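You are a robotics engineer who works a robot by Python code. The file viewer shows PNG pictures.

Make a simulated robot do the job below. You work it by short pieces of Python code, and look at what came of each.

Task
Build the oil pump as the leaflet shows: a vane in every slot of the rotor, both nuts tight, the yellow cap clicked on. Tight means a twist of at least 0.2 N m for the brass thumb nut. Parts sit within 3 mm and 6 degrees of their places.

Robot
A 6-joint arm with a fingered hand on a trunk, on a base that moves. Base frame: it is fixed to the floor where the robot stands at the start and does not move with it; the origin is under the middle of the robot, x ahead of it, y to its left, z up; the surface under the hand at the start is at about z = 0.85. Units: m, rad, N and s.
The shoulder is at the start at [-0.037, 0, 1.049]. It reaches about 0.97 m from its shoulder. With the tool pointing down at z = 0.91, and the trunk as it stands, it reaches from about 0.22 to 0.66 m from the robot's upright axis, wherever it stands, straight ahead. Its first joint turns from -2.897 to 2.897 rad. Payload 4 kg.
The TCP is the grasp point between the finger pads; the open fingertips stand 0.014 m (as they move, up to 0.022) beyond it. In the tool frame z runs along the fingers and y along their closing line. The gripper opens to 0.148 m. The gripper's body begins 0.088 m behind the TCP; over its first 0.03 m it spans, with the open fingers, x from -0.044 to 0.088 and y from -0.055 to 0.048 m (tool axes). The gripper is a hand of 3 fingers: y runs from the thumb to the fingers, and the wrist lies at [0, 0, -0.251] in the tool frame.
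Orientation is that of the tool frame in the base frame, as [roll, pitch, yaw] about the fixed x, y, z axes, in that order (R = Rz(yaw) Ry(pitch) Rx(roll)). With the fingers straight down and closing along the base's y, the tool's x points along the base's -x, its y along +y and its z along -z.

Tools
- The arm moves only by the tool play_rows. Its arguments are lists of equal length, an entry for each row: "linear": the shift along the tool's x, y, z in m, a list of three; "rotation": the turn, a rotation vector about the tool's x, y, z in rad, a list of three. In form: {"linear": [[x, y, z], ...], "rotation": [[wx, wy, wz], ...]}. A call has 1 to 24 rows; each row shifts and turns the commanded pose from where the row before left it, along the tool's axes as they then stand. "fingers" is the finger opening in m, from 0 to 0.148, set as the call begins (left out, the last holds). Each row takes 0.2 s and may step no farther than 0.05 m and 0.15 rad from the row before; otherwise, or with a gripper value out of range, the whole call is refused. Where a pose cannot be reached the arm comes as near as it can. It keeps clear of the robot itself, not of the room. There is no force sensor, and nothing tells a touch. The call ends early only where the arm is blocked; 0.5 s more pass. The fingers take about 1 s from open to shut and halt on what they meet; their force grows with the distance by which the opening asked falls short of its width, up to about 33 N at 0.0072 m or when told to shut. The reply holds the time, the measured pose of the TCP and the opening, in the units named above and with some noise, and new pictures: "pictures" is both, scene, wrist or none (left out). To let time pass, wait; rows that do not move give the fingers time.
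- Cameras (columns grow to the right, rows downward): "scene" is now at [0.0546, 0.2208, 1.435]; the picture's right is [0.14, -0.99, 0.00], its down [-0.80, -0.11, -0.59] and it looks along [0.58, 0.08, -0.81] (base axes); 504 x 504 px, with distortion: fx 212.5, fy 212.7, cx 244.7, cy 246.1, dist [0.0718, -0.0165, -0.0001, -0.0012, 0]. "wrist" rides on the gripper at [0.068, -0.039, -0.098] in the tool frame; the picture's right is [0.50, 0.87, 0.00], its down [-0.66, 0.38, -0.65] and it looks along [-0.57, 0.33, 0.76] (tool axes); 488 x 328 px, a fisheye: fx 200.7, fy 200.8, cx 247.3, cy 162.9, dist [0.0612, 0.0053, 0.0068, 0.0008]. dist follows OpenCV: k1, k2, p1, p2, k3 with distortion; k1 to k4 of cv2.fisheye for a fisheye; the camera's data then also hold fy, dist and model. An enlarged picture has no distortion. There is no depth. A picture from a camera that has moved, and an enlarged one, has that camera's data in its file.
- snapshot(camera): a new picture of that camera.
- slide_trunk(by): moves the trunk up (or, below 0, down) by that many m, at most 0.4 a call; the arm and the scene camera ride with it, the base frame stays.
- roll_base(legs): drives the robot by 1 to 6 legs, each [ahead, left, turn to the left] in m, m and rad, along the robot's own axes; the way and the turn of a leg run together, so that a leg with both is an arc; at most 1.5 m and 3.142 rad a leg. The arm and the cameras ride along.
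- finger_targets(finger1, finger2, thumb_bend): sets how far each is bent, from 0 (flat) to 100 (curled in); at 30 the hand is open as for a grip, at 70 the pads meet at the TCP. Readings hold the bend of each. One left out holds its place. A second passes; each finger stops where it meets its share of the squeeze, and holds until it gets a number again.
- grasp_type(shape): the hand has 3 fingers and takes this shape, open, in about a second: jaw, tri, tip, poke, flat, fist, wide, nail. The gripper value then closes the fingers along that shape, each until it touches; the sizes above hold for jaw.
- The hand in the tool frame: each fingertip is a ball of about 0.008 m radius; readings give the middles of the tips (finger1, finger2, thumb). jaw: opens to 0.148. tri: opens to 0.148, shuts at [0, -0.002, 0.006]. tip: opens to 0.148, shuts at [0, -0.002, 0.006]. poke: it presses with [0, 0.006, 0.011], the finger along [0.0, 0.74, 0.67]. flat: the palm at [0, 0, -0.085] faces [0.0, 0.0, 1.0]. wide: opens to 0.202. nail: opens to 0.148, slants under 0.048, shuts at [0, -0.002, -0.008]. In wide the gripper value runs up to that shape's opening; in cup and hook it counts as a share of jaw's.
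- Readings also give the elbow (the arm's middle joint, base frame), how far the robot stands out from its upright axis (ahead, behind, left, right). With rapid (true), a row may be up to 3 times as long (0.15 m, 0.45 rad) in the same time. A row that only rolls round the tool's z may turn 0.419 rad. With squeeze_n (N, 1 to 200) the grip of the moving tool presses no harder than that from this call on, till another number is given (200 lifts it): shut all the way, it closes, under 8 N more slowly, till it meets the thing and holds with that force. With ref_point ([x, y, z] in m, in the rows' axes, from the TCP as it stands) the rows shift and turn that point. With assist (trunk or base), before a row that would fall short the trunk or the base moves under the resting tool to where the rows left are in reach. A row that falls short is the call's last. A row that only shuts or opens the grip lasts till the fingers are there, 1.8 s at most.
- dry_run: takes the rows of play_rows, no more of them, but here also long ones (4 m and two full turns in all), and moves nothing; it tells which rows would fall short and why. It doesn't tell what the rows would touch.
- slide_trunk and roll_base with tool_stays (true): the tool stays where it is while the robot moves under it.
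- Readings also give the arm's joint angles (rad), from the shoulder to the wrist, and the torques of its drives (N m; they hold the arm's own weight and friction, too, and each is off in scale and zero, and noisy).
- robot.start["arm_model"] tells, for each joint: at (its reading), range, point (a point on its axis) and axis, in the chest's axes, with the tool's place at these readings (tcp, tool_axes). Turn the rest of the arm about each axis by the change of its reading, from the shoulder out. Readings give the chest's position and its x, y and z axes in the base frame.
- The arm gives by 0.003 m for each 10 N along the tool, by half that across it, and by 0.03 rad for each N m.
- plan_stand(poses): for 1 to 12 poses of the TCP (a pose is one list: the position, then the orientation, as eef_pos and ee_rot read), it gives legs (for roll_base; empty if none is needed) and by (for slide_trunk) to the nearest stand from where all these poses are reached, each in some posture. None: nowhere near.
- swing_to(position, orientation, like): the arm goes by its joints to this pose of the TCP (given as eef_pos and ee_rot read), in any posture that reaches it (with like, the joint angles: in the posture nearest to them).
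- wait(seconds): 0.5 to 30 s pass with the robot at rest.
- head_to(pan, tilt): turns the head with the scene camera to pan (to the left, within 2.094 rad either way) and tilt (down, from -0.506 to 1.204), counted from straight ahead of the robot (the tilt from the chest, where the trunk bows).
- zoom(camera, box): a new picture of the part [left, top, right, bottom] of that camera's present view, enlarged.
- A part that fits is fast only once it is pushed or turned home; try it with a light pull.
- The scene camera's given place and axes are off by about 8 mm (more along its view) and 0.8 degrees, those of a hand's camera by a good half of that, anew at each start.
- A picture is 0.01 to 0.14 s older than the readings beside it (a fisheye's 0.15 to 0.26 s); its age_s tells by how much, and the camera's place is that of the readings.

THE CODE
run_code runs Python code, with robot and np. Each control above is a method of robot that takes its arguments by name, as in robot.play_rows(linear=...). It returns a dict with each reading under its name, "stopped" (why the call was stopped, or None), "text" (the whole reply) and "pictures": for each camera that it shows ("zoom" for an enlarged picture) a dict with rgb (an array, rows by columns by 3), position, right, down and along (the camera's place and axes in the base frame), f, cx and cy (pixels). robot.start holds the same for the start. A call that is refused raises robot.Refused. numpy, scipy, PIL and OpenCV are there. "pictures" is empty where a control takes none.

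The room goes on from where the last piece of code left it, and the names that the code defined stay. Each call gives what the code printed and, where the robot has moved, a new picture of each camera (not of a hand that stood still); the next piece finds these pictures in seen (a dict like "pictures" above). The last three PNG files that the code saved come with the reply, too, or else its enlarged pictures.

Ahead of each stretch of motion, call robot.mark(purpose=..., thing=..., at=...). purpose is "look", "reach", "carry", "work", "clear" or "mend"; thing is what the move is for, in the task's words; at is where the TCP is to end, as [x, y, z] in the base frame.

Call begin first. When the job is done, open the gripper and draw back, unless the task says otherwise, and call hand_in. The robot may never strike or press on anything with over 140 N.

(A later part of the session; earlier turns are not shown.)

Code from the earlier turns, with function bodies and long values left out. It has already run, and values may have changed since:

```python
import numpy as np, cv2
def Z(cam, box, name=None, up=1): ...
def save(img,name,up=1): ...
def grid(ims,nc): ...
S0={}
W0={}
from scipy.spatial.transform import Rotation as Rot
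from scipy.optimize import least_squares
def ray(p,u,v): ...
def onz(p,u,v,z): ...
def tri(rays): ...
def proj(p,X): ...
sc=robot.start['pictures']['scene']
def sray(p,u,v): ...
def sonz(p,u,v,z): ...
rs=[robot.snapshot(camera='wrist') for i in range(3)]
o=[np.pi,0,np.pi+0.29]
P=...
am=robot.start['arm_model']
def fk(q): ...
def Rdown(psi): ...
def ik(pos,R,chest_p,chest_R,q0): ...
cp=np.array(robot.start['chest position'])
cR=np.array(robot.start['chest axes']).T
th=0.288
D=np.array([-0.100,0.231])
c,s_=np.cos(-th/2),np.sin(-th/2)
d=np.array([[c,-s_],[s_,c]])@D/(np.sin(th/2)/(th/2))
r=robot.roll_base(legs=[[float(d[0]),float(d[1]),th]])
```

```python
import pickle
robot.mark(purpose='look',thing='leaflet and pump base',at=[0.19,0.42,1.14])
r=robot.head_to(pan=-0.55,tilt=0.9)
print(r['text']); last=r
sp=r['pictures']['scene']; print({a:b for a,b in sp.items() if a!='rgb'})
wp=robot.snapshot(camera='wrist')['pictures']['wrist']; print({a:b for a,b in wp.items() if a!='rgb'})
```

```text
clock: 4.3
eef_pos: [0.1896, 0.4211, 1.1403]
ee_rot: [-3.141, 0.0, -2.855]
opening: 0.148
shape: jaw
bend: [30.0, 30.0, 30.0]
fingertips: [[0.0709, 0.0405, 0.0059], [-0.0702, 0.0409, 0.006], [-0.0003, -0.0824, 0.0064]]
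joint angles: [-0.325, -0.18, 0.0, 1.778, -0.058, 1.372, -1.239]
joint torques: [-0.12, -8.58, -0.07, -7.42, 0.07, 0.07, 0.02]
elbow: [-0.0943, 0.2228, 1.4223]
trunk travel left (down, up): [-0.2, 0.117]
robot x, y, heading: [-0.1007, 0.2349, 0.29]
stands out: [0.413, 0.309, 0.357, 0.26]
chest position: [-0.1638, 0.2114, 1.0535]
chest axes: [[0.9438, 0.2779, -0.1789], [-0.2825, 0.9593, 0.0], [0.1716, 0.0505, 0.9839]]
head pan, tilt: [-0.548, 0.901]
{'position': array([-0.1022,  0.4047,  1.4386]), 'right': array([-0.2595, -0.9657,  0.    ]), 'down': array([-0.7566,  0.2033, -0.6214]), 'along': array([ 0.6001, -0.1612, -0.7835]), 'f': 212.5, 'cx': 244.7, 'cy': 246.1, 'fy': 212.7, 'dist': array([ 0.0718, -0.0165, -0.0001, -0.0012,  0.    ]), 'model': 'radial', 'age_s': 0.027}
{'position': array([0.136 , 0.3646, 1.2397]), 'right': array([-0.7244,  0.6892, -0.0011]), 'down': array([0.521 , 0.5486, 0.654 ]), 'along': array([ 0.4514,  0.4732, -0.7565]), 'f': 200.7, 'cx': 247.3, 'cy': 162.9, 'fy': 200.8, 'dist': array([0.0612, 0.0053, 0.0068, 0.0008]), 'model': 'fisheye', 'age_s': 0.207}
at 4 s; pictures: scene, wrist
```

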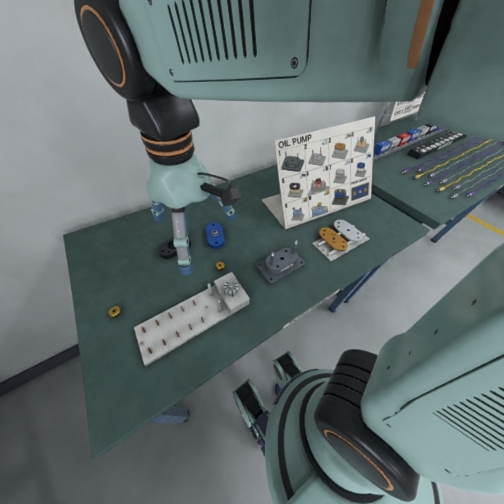

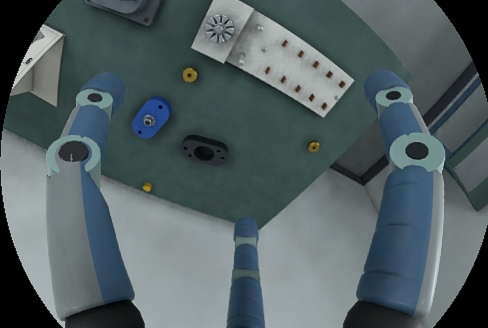

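```python
a=Z('scene',[272,125,352,205]);b=Z('scene',[305,120,385,200]);c=Z('scene',[275,160,355,240]);
save(grid([a['rgb'],b['rgb']],2),'a.png',1.9)
S1={}
for n,bx in dict(base=[240,220,324,304],rotor=[185,250,269,334],vanes=[128,285,212,369],plates=[300,200,384,284]).items():
    S1[n]=Z('scene',bx); print(S1[n]['position'],S1[n]['right'],S1[n]['f'])
save(grid([p['rgb'] for p in S1.values()],2),'b.png',1.6)
W1={}
for n,bx in dict(rotor=[185,0,265,80],vanes1=[235,15,315,95],vanes2=[280,45,360,125],blue=[125,60,205,140],ring=[165,110,245,190],base=[85,0,165,40]).items():
    W1[n]=Z('wrist',bx); print(W1[n]['position'],W1[n]['right'],W1[n]['f'])
save(grid([p['rgb'] for p in W1.values()],3),'c.png',1.3)
```

```text
[-0.1022  0.4047  1.4386] [-0.2595 -0.9657  0.    ] 1281.5
[-0.1022  0.4047  1.4386] [-0.2595 -0.9657  0.    ] 1281.5
[-0.1022  0.4047  1.4386] [-0.2595 -0.9657  0.    ] 1303.2
[-0.1022  0.4047  1.4386] [-0.2595 -0.9657  0.    ] 1285.0
[0.136  0.3646 1.2397] [-0.7244  0.6892 -0.0011] 831.6
[0.136  0.3646 1.2397] [-0.7244  0.6892 -0.0011] 891.6
[0.136  0.3646 1.2397] [-0.7244  0.6892 -0.0011] 931.8
[0.136  0.3646 1.2397] [-0.7244  0.6892 -0.0011] 933.8
[0.136  0.3646 1.2397] [-0.7244  0.6892 -0.0011] 1142.5
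[0.136  0.3646 1.2397] [-0.7244  0.6892 -0.0011] 638.2
at 4 s; pictures: a.png, b.png, c.png
```

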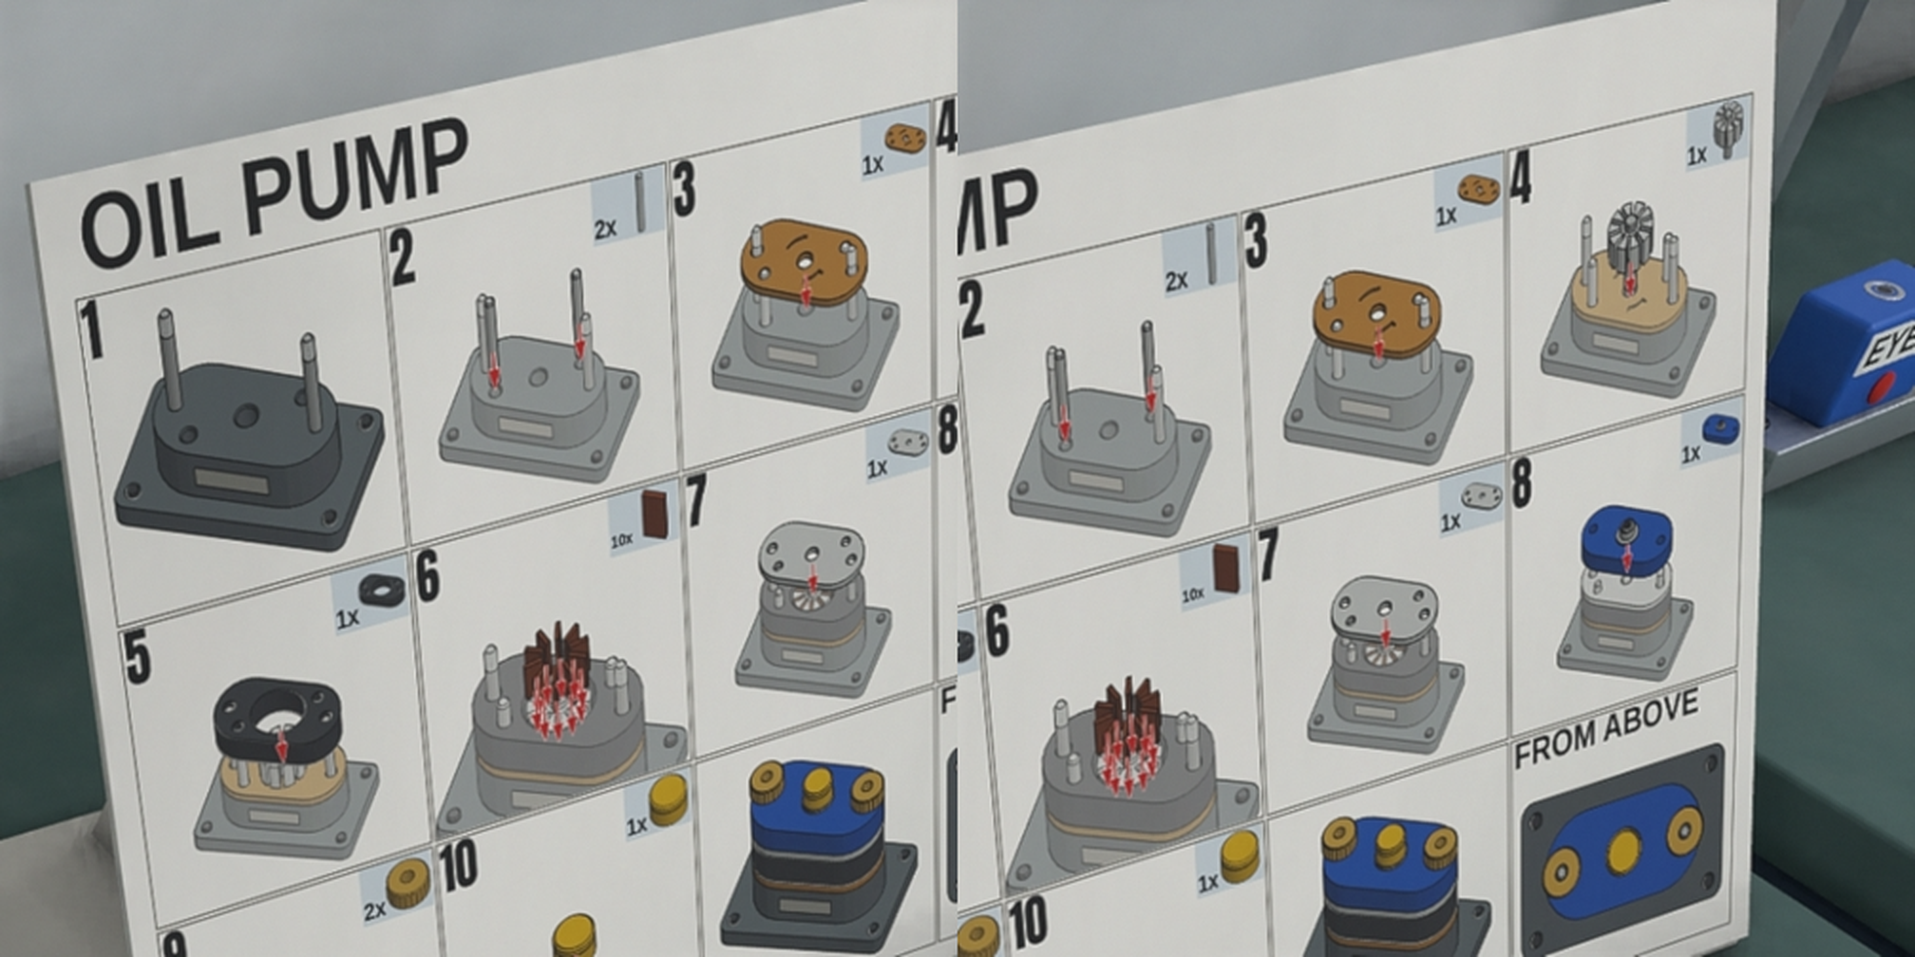

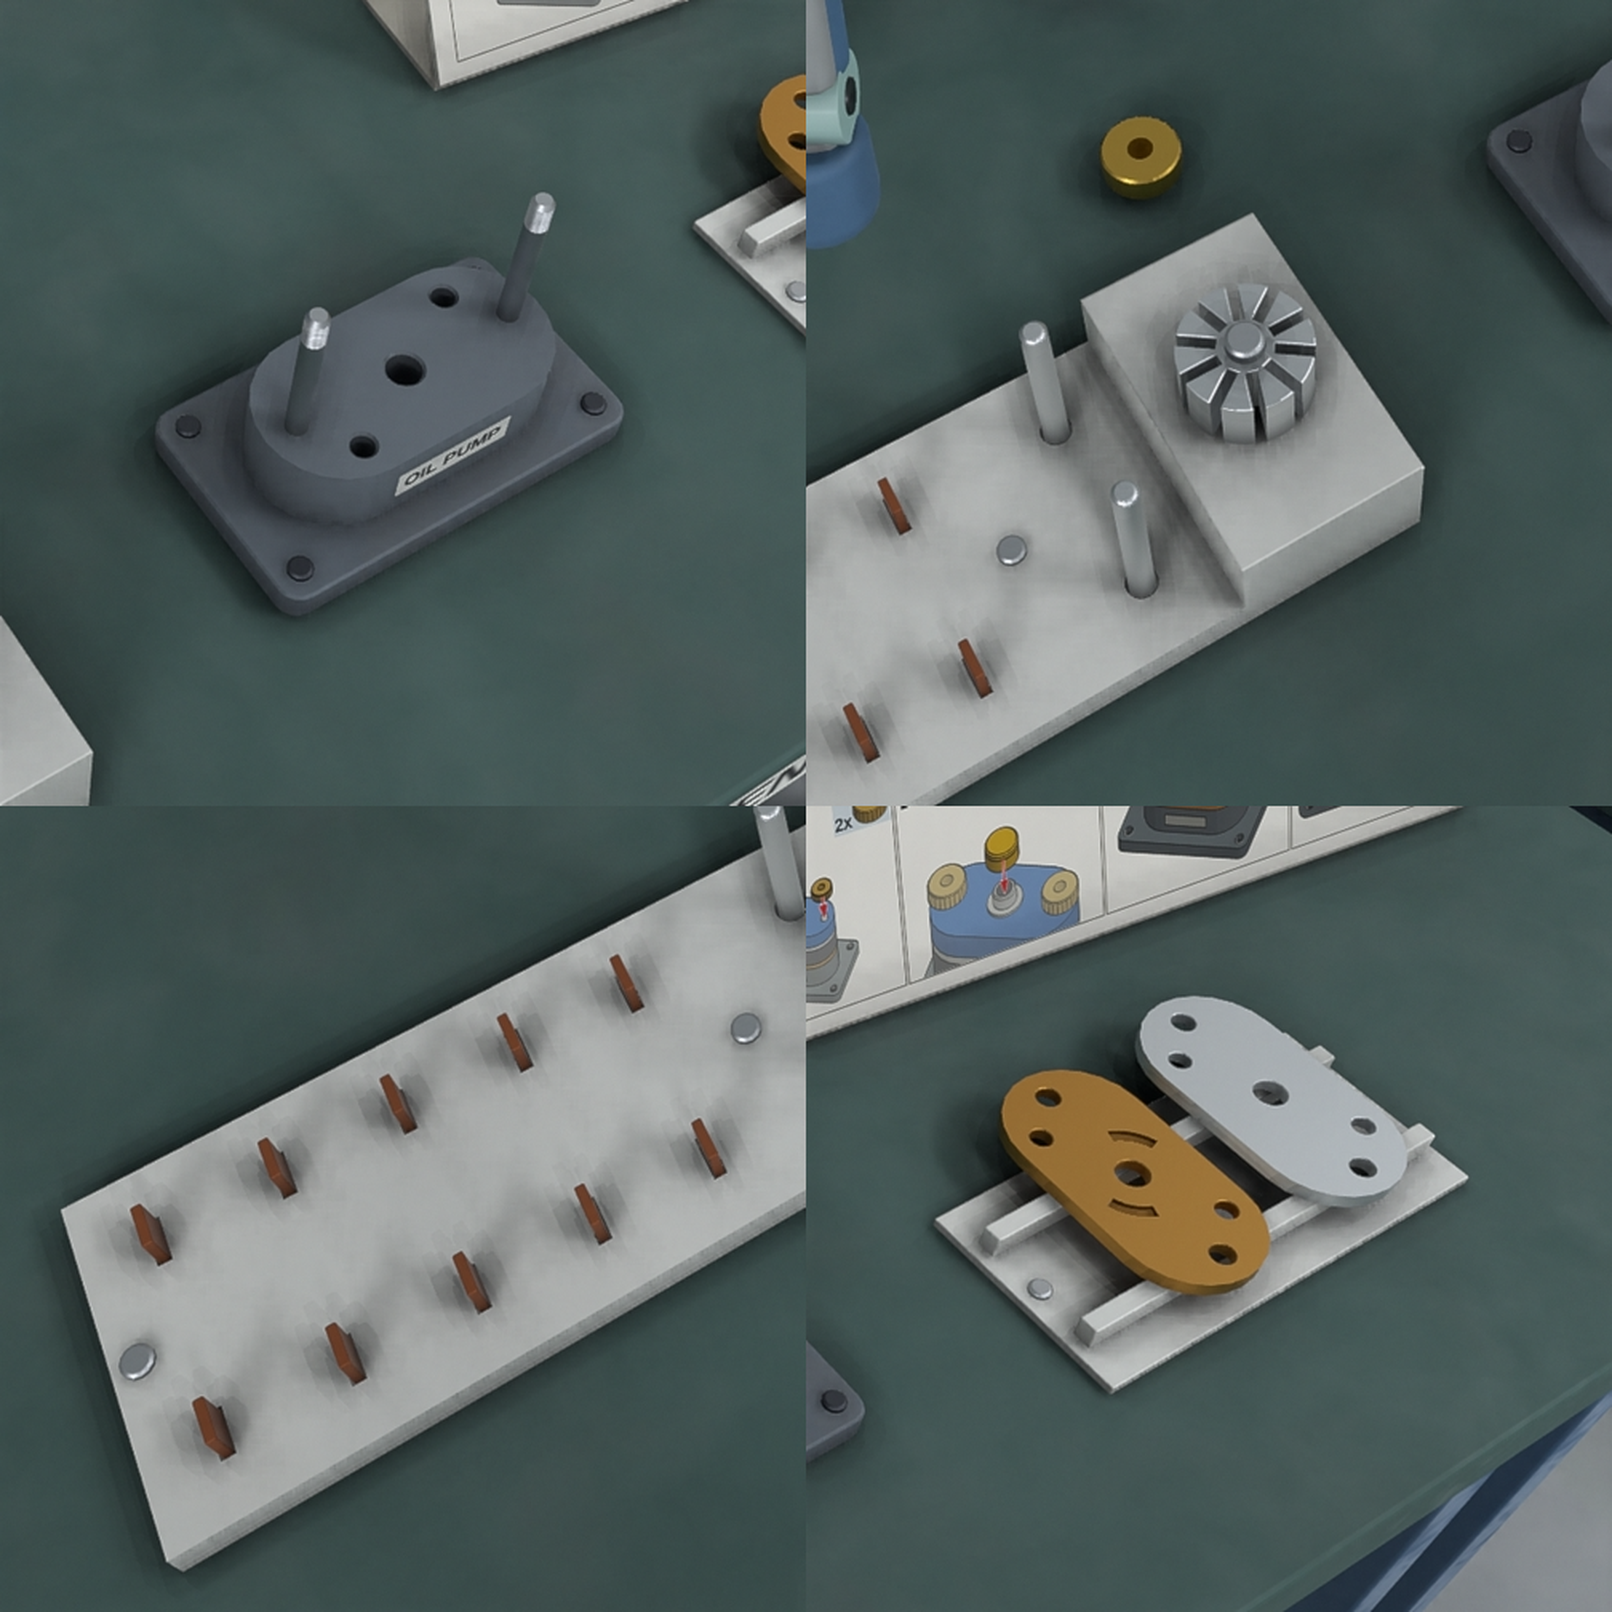

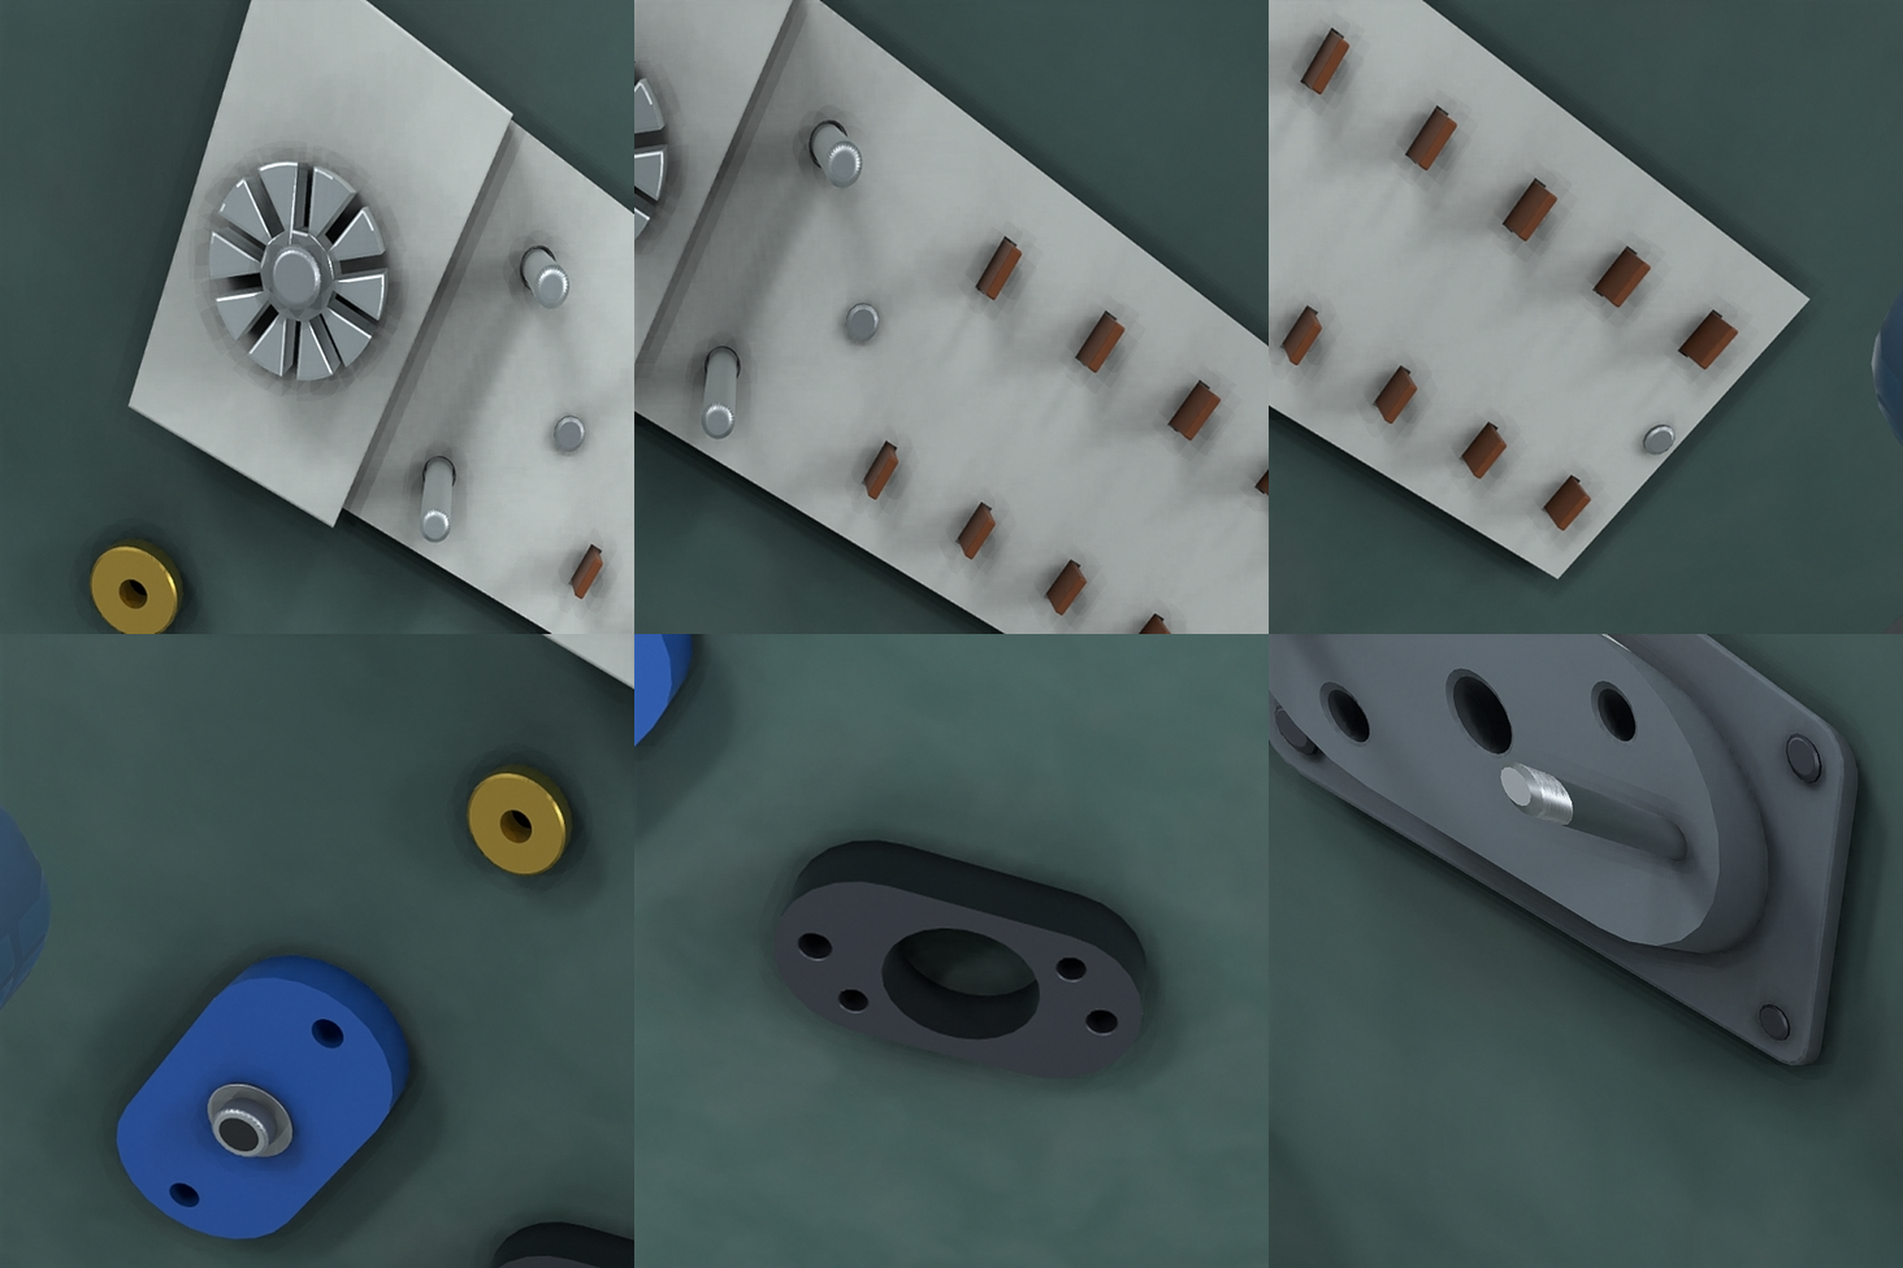

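```python
def tag(p,cam,pid):
    p['cam']=cam;p['pid']=pid;return p
for D_,c_,i_ in [(S0,'s','S0'),(W0,'w','W0'),(S1,'s','S1'),(W1,'w','W1')]:
    for p in D_.values(): tag(p,c_,i_)
OBS=[]  # (view,name,u,v,sigma_px)
def add(p,pts,s=1,off=(0,0),sig=0.8):
    for k,(x,y) in pts.items():
        OBS.append((p,k,(x-off[0]+0.5)/s-0.5,(y-off[1]+0.5)/s-0.5,sig))
add(S0['base'],dict(C=(405,345),hL=(307,426),hR=(498,268),sL=(249,291),sR=(603,240),b1=(155,295),b2=(190,529),b3=(642,458),b4=(578,231)),1.6)
add(W0['base'],dict(C=(358,433),hL=(497,386),hR=(224,479),sL=(612,519),sR=(248,414),b1=(468,605),b2=(597,345),b3=(158,203),b4=(80,497)),1.6)
add(S1['base'],dict(C=(405,369),hL=(364,446),hR=(444,297),sL=(318,314),sR=(543,199),b1=(187,425),b2=(300,567),b3=(594,403)),1.6)
add(W1['base'],dict(C=(1479,711),hL=(1614,711),hR=(1345,712),sL=(1517,786),b1=(1774,1022),b2=(1804,759)),1.3,(1269,634))
add(S0['rotor'],dict(rot=(473,1181),dN=(232,1331),dF=(248,1085),sc1=(194,1284),kFL=(374,1033),kFR=(604,1001),kNR=(619,1404),kNL=(366,1446),nut1=(560,855)),1.6,(0,806))
add(S1['rotor'],dict(rot=(1244,338),dN=(1125,491),dF=(1033,331),sc1=(1012,549),kFL=(1081,299),kFR=(1253,213),kNR=(1424,466),kNL=(1243,572),nut1=(1140,148)),1.6,(806,0))
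add(W1['rotor'],dict(rot=(294,277),dN=(550,290),dF=(435,526),sc1=(569,433),kFL=(334,527),kFR=(129,406),kNL=(513,115),nut1=(133,594)),1.3)
add(S0['vanes'],dict(sc2=(916,1237),tFL=(941,1048),tNL=(834,1461)),1.6,(806,806))
add(S1['vanes'],dict(sc2=(137,1361),sc1=(746,1027),tFL=(61,1210),tNL=(167,1561)),1.6,(0,806))
add(W1['vanes2'],dict(sc2=(1659,439),tFL=(1558,578),tNL=(1809,299)),1.3,(1269,0))
add(S0['ring'],dict(uN=(604,491),uF=(677,274),spout=(639,359),r1=(71,398),r2=(121,429),r3=(294,301),r4=(344,330),nut1=(514,759)),1.6)
add(W0['ring'],dict(uN=(1103,289),uF=(900,468),spout=(1005,403),r1=(1454,515),r2=(1441,478),r3=(1229,542),r4=(1210,505),nut1=(1366,49)),1.6,(781,0))
add(W1['blue'],dict(uN=(327,1033),uF=(184,1194),spout=(238,1133),nut1=(516,826)),1.3,(0,634))
add(W1['ring'],dict(r1=(1101,1021),r2=(1071,968),r3=(853,1000),r4=(815,946)),1.3,(634,634))
add(S0['plates'],dict(bc=(1114,375),bF=(1055,237),bF2=(1020,287),bN=(1178,526),bN2=(1213,468),gc=(1347,332),gF=(1277,199),gF2=(1248,248),gN=(1424,480),gN2=(1452,423),sc3=(937,471)),1.6,(806,0))
add(S1['plates'],dict(bc=(1132,1173),bF=(1048,1097),bF2=(1041,1137),bN=(1222,1254),bN2=(1226,1209),gc=(1270,1093),gF=(1184,1022),gF2=(1180,1060),gN=(1362,1167),gN2=(1363,1126),sc3=(1040,1288)),1.6,(806,806))
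add(W0['plates'],dict(bc=(1264,1002),bF=(1267,1221),bF2=(1331,1176),gc=(934,911),gF=(974,1149),gF2=(1033,1099),sc3=(1505,997)),1.6,(781,781))
CAL={'s':np.zeros(6),'w':np.zeros(6)}; POSE={}; PT={}
def nomR(p):
    R=np.stack([p['right'],p['down'],p['along']],1); U,_,V=np.linalg.svd(R); return U@V
def cal(p,CAL_=None,POSE_=None):
    CAL_=CAL if CAL_ is None else CAL_; POSE_=POSE if POSE_ is None else POSE_
    if 'R0' not in p: p['R0']=nomR(p)
    c=CAL_[p['cam']]+POSE_.get(p['pid'],np.zeros(6)); R0=p['R0']
    R=R0@Rot.from_rotvec(c[:3]).as_matrix()
    return dict(position=p['position']+R0@c[3:],right=R[:,0],down=R[:,1],along=R[:,2],f=p['f'],cx=p['cx'],cy=p['cy'],rgb=p['rgb'])
LEVEL=[['C','hL','hR'],['sL','sR'],['b1','b2','b3','b4'],['kFL','kFR','kNR','kNL'],['sc1','sc2'],['tFL','tNL'],['r1','r2','r3','r4'],['uN','uF'],['bc','bF','bF2','bN','bN2','gc','gF','gF2','gN','gN2'],['dN','dF']]
def BA(sp=0.0003,sr=0.0008,verbose=True):
    names=sorted({o[1] for o in OBS}); pids=sorted({o[0]['pid'] for o in OBS})
    for n in names:
        if n not in PT:
            rs=[ray(cal(o[0]),o[2],o[3]) for o in OBS if o[1]==n]
            PT[n]=tri(rs)[0]
    x0=np.r_[CAL['s'],CAL['w'],np.concatenate([POSE.get(i,np.zeros(6)) for i in pids]),np.concatenate([PT[n] for n in names])]
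    ni={n:i for i,n in enumerate(names)}; pi_={n:i for i,n in enumerate(pids)}
    for o in OBS: cal(o[0])
    R0=np.array([o[0]['R0'] for o in OBS]);P0=np.array([o[0]['position'] for o in OBS]);K=np.array([[o[0]['f'],o[0]['cx'],o[0]['cy']] for o in OBS])
    UV=np.array([o[2:5] for o in OBS]);ci=np.array([o[0]['cam']=='w' for o in OBS]).astype(int);pj=np.array([pi_[o[0]['pid']] for o in OBS]);nj=np.array([ni[o[1]] for o in OBS])
    def un(x): return x[:12].reshape(2,6),x[12:12+6*len(pids)].reshape(-1,6),x[12+6*len(pids):].reshape(-1,3)
    def f(x):
        C,Q,X=un(x); c=C[ci]+Q[pj]
        Xc=np.einsum('nji,nj->ni',R0,X[nj]-P0)-c[:,3:]
        Xc=Rot.from_rotvec(-c[:,:3]).apply(Xc)
        e=(K[:,1:]+K[:,:1]*Xc[:,:2]/Xc[:,2:]-UV[:,:2])/UV[:,2:]
        pr=[C[0]/np.r_[[0.014]*3,0.008,0.008,0.012],C[1]/np.r_[[0.008]*3,0.004,0.004,0.006],(Q/np.r_[[sr]*3,[sp]*3]).ravel()]
        for g in LEVEL:
            z=np.array([X[ni[n],2] for n in g if n in ni])
            if len(z)>1: pr.append((z-z.mean())/0.0001)
        return np.concatenate([e.ravel()]+pr)
    s=least_squares(f,x0,x_scale=0.001,loss='soft_l1',f_scale=2)
    C,Q,X=un(s.x); CAL['s']=C[0].copy();CAL['w']=C[1].copy()
    for i in pids: POSE[i]=Q[pi_[i]].copy()
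    for n in names: PT[n]=X[ni[n]].copy()
    e=s.fun[:2*len(OBS)].reshape(-1,2); cov=np.linalg.inv(s.jac.T@s.jac); sd=np.sqrt(np.diag(cov))
    if verbose:
        print('rms',np.sqrt((e**2).mean()),'worst',[(OBS[i][0]['pid'],OBS[i][1],e[i].round(1).tolist()) for i in np.argsort(-np.abs(e).max(1))[:5]])
        print('s',CAL['s']*1e3,sd[:6]*1e3);print('w',CAL['w']*1e3,sd[6:12]*1e3)
        for i in pids: print(i,(POSE[i]*1e3).round(2))
    return {n:un(sd)[2][ni[n]] for n in names}
SD=BA()
for n in PT: print(n,(PT[n]*1e3).round(1),(SD[n]*1e3).round(1))
```

```text
rms 0.42521342912567744 worst [('S0', 'dN', [0.7, -1.7]), ('S0', 'sL', [1.6, -0.4]), ('W0', 'sL', [0.9, 1.3]), ('S0', 'sR', [-0.5, -1.3]), ('S1', 'sL', [0.7, 1.3])]
s [ 4.9387 12.6939 -8.2097  1.9102 -4.6189 -3.642 ] [2.2593 1.736  1.8978 1.7115 3.0217 3.9381]
w [-0.9769 -1.0222  8.8106  2.8291  1.5153  7.6461] [2.6927 1.564  1.7675 1.5464 3.2691 3.6469]
S0 [-0.28 -0.13 -0.18 -0.01  0.03 -0.01]
S1 [ 0.3   0.17  0.16  0.01 -0.03  0.  ]
W0 [ 0.01 -0.1  -0.06 -0.02  0.02  0.03]
W1 [-0.02  0.09  0.14  0.03 -0.01 -0.01]
C [243.2 178.8 896.9] [1.5 1.6 4.7]
b1 [256.6 247.6 870.4] [1.5 1.6 4.7]
b2 [195.4 229.5 870.4] [1.5 1.6 4.7]
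b3 [230.6 110.7 870.4] [1.5 1.6 4.7]
b4 [292.1 129.3 870.4] [1.6 1.7 4.7]
bF [334.8 -23.7 876.5] [1.7 1.7 4.8]
bF2 [316.8 -11.1 876.5] [1.7 1.7 4.8]
bN [250.5 -47.3 876.5] [1.6 1.7 4.8]
bN2 [268.7 -60.  876.5] [1.6 1.7 4.8]
bc [292.6 -35.4 876.5] [1.6 1.7 4.8]
dF [192.  415.4 930. ] [1.5 1.6 4.7]
dN [138.6 399.6 930. ] [1.4 1.5 4.7]
gF [358.  -95.  876.5] [1.8 1.8 4.8]
gF2 [339.8 -82.7 876.5] [1.7 1.8 4.8]
gN [ 273.9 -120.   876.5] [1.7 1.8 4.8]
gN2 [ 292.  -132.2  876.5] [1.7 1.8 4.8]
gc [ 316.  -107.4  876.5] [1.7 1.8 4.8]
hL [218.5 202.6 896.9] [1.5 1.6 4.7]
hR [267.9 155.1 896.9] [1.5 1.6 4.7]
kFL [219.2 400.8 894.5] [1.5 1.6 4.7]
kFR [236.2 343.3 894.5] [1.5 1.6 4.7]
kNL [123.7 372.2 894.5] [1.4 1.5 4.7]
kNR [140.9 315.1 894.5] [1.4 1.6 4.7]
nut1 [284.  371.6 872.3] [1.6 1.7 4.7]
r1 [382.1 543.7 879.7] [1.7 1.9 4.8]
r2 [373.  523.6 879.7] [1.7 1.9 4.8]
r3 [430.2 485.2 879.7] [1.8 1.9 4.8]
r4 [421.1 465.1 879.7] [1.7 1.9 4.8]
rot [180.  357.5 920.7] [1.5 1.6 4.7]
sL [231.  220.7 955.5] [1.4 1.6 4.7]
sR [256.1 136.9 955.6] [1.5 1.6 4.7]
sc1 [157.  434.2 870.5] [1.5 1.5 4.7]
sc2 [107.6 599.9 870.5] [1.6 1.6 4.7]
sc3 [262.   14.  861.8] [1.6 1.7 4.8]
spout [419.5 363.3 886.3] [1.7 1.8 4.8]
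tFL [153.4 620.9 869.4] [1.6 1.6 4.7]
tNL [ 57.9 592.3 869.4] [1.5 1.5 4.7]
uF [463.  361.2 875.8] [1.8 1.9 4.7]
uN [375.4 365.8 875.8] [1.6 1.8 4.7]
at 4 s; pictures: none, as the robot has not moved
```

```python
from scipy.spatial.transform import Slerp
def rp(r): return np.array(r['eef_pos']),Rot.from_euler('xyz',r['ee_rot']).as_matrix()
CMD={'p':np.array([0.1895,0.4210,1.1404]),'R':Rdown(0.2866),'psi':0.2866}
LOG=[]; NP=[2]
def Rt(psi,tilt=(0,0)):
    return Rot.from_rotvec([tilt[0],tilt[1],0]).as_matrix()@Rdown(psi)
def plan(wps,v=0.04,w=0.14,blend=0.03,vend=None,vstart=None,acc=0.014):
    # wps: list of (pos,psi[,tilt]); a smooth path through them from CMD
    X=[np.r_[CMD['p'],CMD['psi'],CMD.get('tilt',(0,0))]]+[np.r_[a[0],a[1],a[2] if len(a)>2 else (0,0)] for a in wps]
    X=np.array(X,float); sc_=np.array([1,1,1,v/w,v/w,v/w])
    def dist(a,b): 
        d=(b-a)*sc_; return max(np.linalg.norm(d[:3]),np.linalg.norm(d[3:]))
    pts=[X[0]]
    for i in range(1,len(X)-1):
        la,lb=dist(X[i-1],X[i]),dist(X[i],X[i+1]); b=blend[i-1] if hasattr(blend,'__len__') else blend
        A=X[i]+(X[i-1]-X[i])*min(b/max(la,1e-9),0.5);B=X[i]+(X[i+1]-X[i])*min(b/max(lb,1e-9),0.5)
        for t in np.linspace(0,1,12): pts.append((1-t)**2*A+2*t*(1-t)*X[i]+t*t*B)
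    pts.append(X[-1]); pts=np.array(pts)
    S=np.r_[0,np.cumsum([dist(a,b) for a,b in zip(pts[:-1],pts[1:])])]; L=S[-1]
    vs=vstart or min(v,0.012); ve=vend or min(v,0.008)
    ss=np.linspace(0,L,400); vel=np.minimum(v,np.minimum(np.sqrt(vs**2+2*acc*ss),np.sqrt(ve**2+2*acc*(L-ss))))
    T=np.r_[0,np.cumsum(np.diff(ss)/(0.5*(vel[1:]+vel[:-1])))]; n=max(1,int(np.ceil(T[-1]-1e-6)))
    sk=np.interp(np.linspace(0,T[-1],n+1)[1:],T,ss)
    return np.stack([np.interp(sk,S,pts[:,k]) for k in range(6)],1)
def rows(Q):
    p,R=CMD['p'],CMD['R'];lin=[];rot=[]
    for q in Q:
        R2=Rt(q[3],q[4:6]);lin.append((R.T@(q[:3]-p)).tolist());rot.append(Rot.from_matrix(R.T@R2).as_rotvec().tolist());p,R=q[:3],R2
    return lin,rot
def show(r):
    p,R=rp(r); e=Rot.from_matrix(R@CMD['R'].T).as_rotvec()
    print('t',r['clock'],'pos',(p*1e3).round(1),'err',((p-CMD['p'])*1e3).round(1),'rerr',(e*1e3).round(1),'psi',round(np.degrees(CMD['psi']),1),'open',r['opening'],'bend',r['bend'],'q',r['joint angles'],'tau',r['joint torques'],'STOP '+str(r['stopped']) if r['stopped'] else '')
def run(Q,**kw):
    global last
    for i in range(0,len(Q),24):
        q=Q[i:i+24];lin,rot=rows(q)
        r=robot.play_rows(linear=lin,rotation=rot,**kw); last=r
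        CMD.update(p=q[-1,:3].copy(),psi=q[-1,3],tilt=q[-1,4:6].copy(),R=Rt(q[-1,3],q[-1,4:6]))
        LOG.append((dict(CMD),{k:v for k,v in r.items() if k!='pictures'})); NP[0]+=1
        show(r)
        if r['stopped']: print(r['text']); break
    return r
def go(wps,v=0.04,w=0.14,blend=0.03,vend=None,vstart=None,acc=0.014,**kw):
    return run(plan(wps,v,w,blend,vend,vstart,acc),**kw)
def dry(wps,**k):
    lin,rot=rows(plan(wps,**k)[:24]); return robot.dry_run(linear=lin,rotation=rot)['text']
def hold(n=1,**kw):
    q=np.r_[CMD['p'],CMD['psi'],CMD.get('tilt',(0,0))]; return run(np.array([q]*n),**kw)
def ZZ(cam,box): return tag(Z(cam,box),cam[0],cam[0].upper()+str(NP[0]))
rad=np.radians
tgt=PT['dF']+[0,0,0.065]
robot.mark(purpose='reach',thing='first dowel pin',at=tgt.tolist())
r=go([(tgt,rad(-34.6))],fingers=0.04)
print(r['fingertips'],r['chest position'])
```

```text
t 6.5 pos [191.7 416.1 995.4] err [-0.3  0.7  0.4] rerr [-0.7  1.7 -4.7] psi -34.6 open 0.04 bend [68.0, 68.0, 58.0] q [-0.281, -0.066, 0.0, 2.086, -0.059, 0.951, -0.367] tau [-0.38, -9.69, -0.19, -6.96, 0.1, 0.06, -0.01] 
[[0.0138, 0.0072, 0.0008], [-0.0137, 0.0079, 0.0012], [0.0003, -0.0246, 0.0033]] [-0.1639, 0.2114, 1.0535]
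at 7 s; pictures: scene, wrist
```

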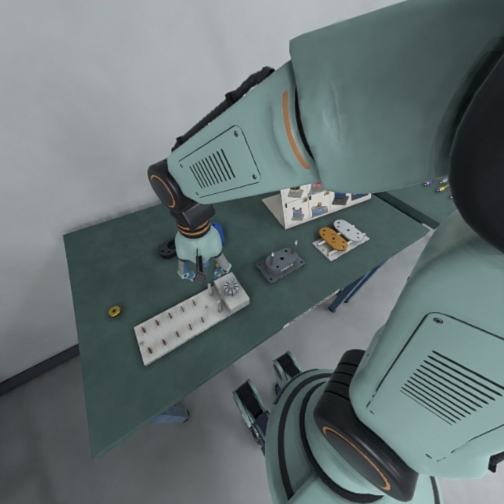

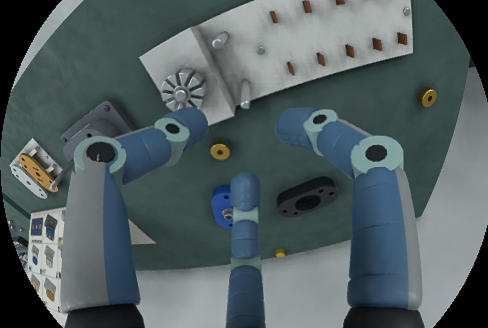

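```python
r=robot.snapshot(camera='wrist'); wp=r['pictures']['wrist']; print(r['taken'], wp['position'],wp['age_s'])
W2={}
for n,bx in dict(all=[100,20,400,320],rotor=[140,30,240,130],dow=[200,20,300,120],vanes=[270,0,420,90]).items():
    W2[n]=ZZ('wrist',bx); print(W2[n]['position'],W2[n]['f'])
save(grid([p['rgb'] for p in W2.values()],2),'a.png',1.6)
S2={'hand':ZZ('scene',[160,225,244,309])}
save(S2['hand']['rgb'],'b.png',1.8)
```

```text
[0.1147 0.4225 1.0937] 0.204
[0.1147 0.4225 1.0937] 223.7
[0.1147 0.4225 1.0937] 740.9
[0.1147 0.4225 1.0937] 777.8
[0.1147 0.4225 1.0937] 389.1
at 7 s; pictures: a.png, b.png
```

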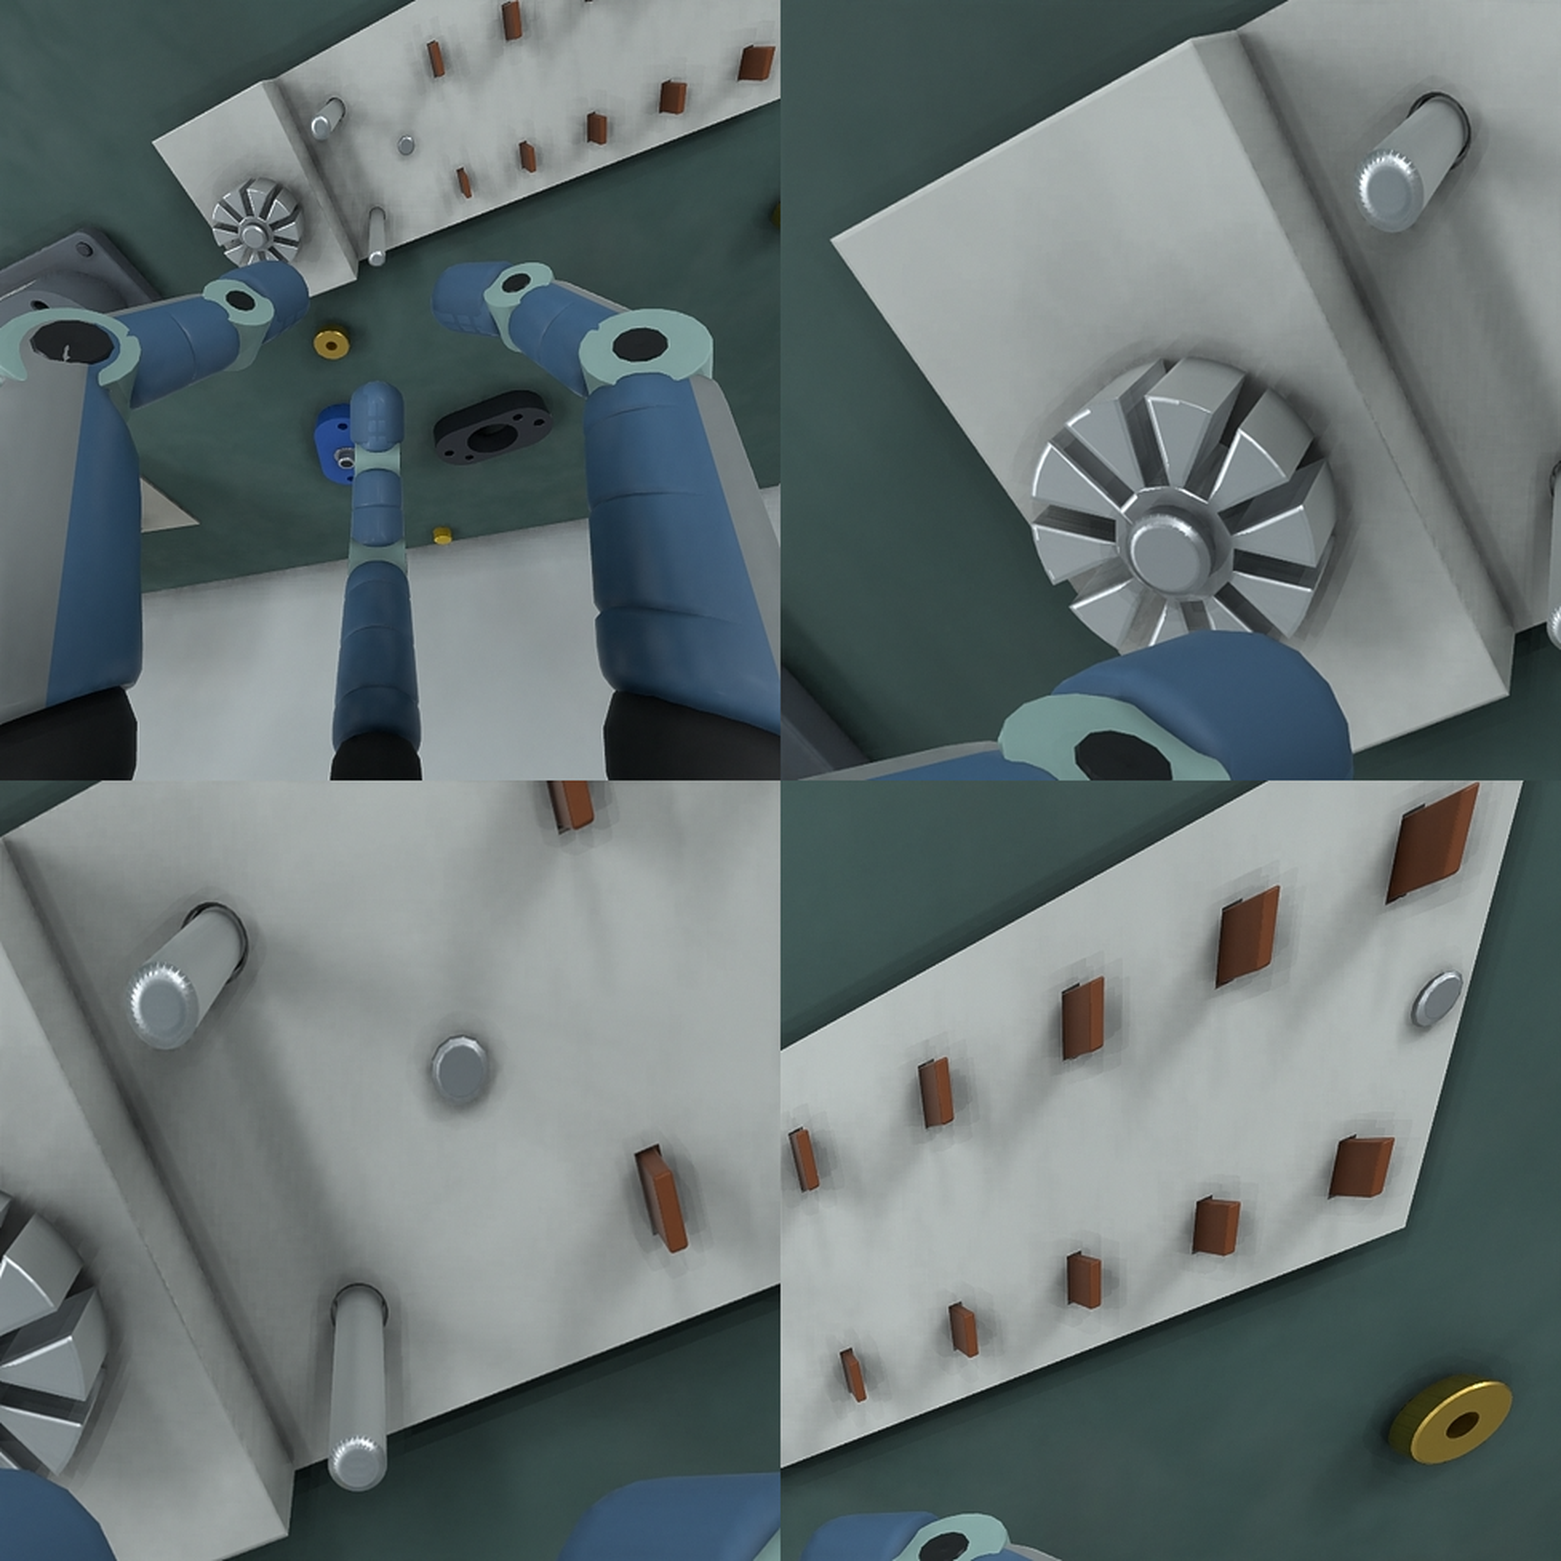

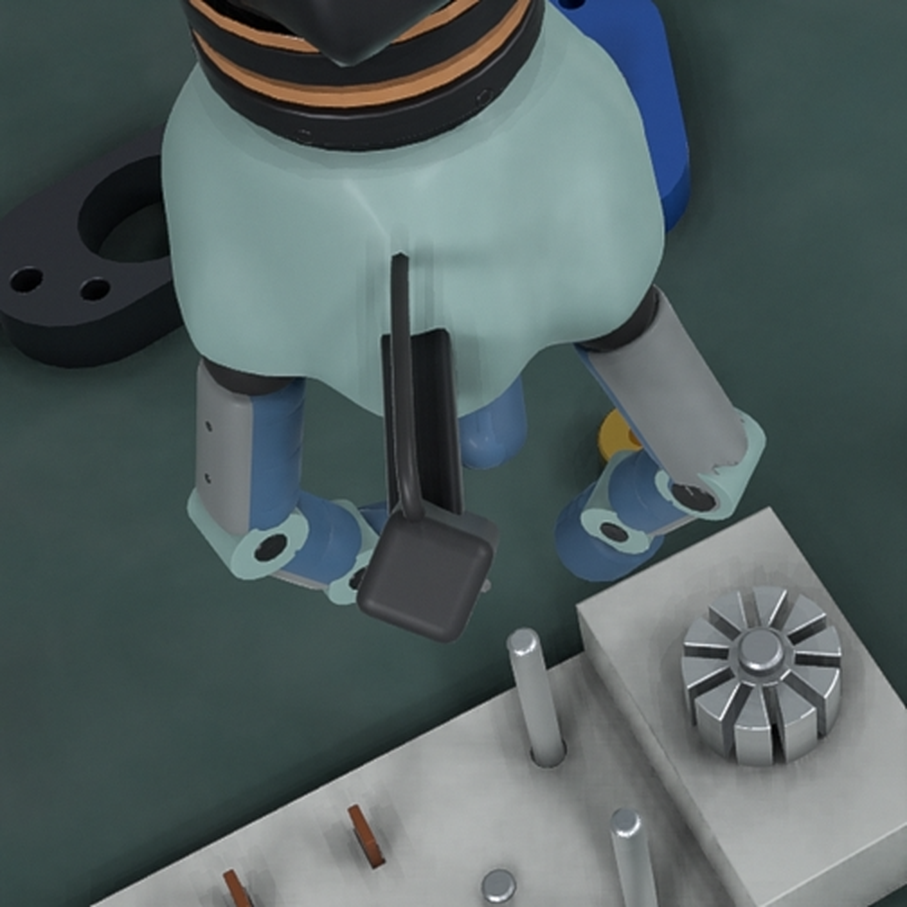

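```python
add(W2['rotor'],dict(rot=(1168,558),dN=(1388,197),kNR=(831,240),kNL=(1193,40),kFL=(1508,694)),1.6,(781,0))
add(W2['dow'],dict(dN=(160,1011),dF=(356,1469),sc1=(460,1069),kFL=(288,1535)),1.6,(0,781))
add(W2['vanes'],dict(sc2=(1441,997),tFL=(1406,1227)),1.6,(781,781))
add(W2['all'],dict(nut1=(331,345),spout=(345,461),r1=(539,422),r2=(518,418),r3=(468,456),r4=(448,452)),1.6)
SD=BA()
def draw(p,curves,up=1.6,col=(255,0,0)):
    c=cal(p); im=cv2.resize(p['rgb'],None,fx=up,fy=up,interpolation=cv2.INTER_CUBIC)
    for cu in curves:
        uv=(proj(c,cu)+0.5)*up-0.5
        if len(uv)==1: cv2.circle(im,tuple((uv[0]*16).astype(int).tolist()),32,col,-1,cv2.LINE_AA,4)
        else: cv2.polylines(im,[(uv*16).astype(np.int32)],False,col,1,cv2.LINE_AA,4)
    return im
def circ(c,r,n=48,R=np.eye(3)):
    t=np.linspace(0,2*np.pi,n+1); return np.array(c)+(np.stack([r*np.cos(t),r*np.sin(t),0*t],1))@R.T
def ball(p,c,r):
    o=cal(p)['position'];d=(c-o)/np.linalg.norm(c-o);a=np.cross(d,[0,0,1.]);a/=np.linalg.norm(a);b=np.cross(d,a)
    return circ(c,r,R=np.stack([a,b,d],1))
p_,R_=rp(last); tips=[p_+R_@np.array(t) for t in last['fingertips']]
W2['tips']=ZZ('wrist',[160,70,330,240])
save(grid([draw(v,[ball(v,t,0.008) for t in tips]+[p_[None]]) for v in (W2['tips'],S2['hand'])],2),'a.png')
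print(last['text'])
```

```text
rms 0.47964374658892356 worst [('W3', 'spout', [1.0, 1.9]), ('S0', 'sL', [1.8, -0.4]), ('S0', 'dN', [0.8, -1.6]), ('W1', 'dN', [1.1, -1.5]), ('W0', 'sL', [0.9, 1.4])]
s [ 4.7851 12.6936 -7.261   2.6913 -5.8369 -2.9968] [1.9382 1.5318 1.5331 1.0445 2.9541 3.919 ]
w [-1.7239 -1.3744  9.9907  0.9148  1.8322  8.2284] [2.0007 1.3217 1.5229 0.7132 3.0704 3.6396]
S0 [-0.29  0.28 -0.3   0.17  0.04  0.06]
S1 [ 0.31 -0.24  0.27 -0.17 -0.05 -0.06]
W0 [ 0.23 -0.18 -0.44 -0.04 -0.03  0.16]
W1 [ 0.23  0.32  0.02  0.13 -0.03  0.02]
W3 [-0.5  -0.15  0.52 -0.08  0.08 -0.17]
clock: 6.5
eef_pos: [0.1917, 0.4161, 0.9954]
ee_rot: [-3.14, -0.001, 2.533]
opening: 0.04
shape: jaw
bend: [68.0, 68.0, 58.0]
fingertips: [[0.0138, 0.0072, 0.0008], [-0.0137, 0.0079, 0.0012], [0.0003, -0.0246, 0.0033]]
joint angles: [-0.281, -0.066, 0.0, 2.086, -0.059, 0.951, -0.367]
joint torques: [-0.38, -9.69, -0.19, -6.96, 0.1, 0.06, -0.01]
elbow: [-0.0599, 0.2462, 1.4145]
joints allow a turn about the tool's z of: [3.316, -2.618]
trunk travel left (down, up): [-0.2, 0.117]
robot x, y, heading: [-0.1007, 0.2349, 0.29]
stands out: [0.393, 0.309, 0.357, 0.26]
chest position: [-0.1639, 0.2114, 1.0535]
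chest axes: [[0.9438, 0.2779, -0.1789], [-0.2825, 0.9593, 0.0], [0.1716, 0.0505, 0.9839]]
head pan, tilt: [-0.55, 0.901]
at 7 s; pictures: a.png
```

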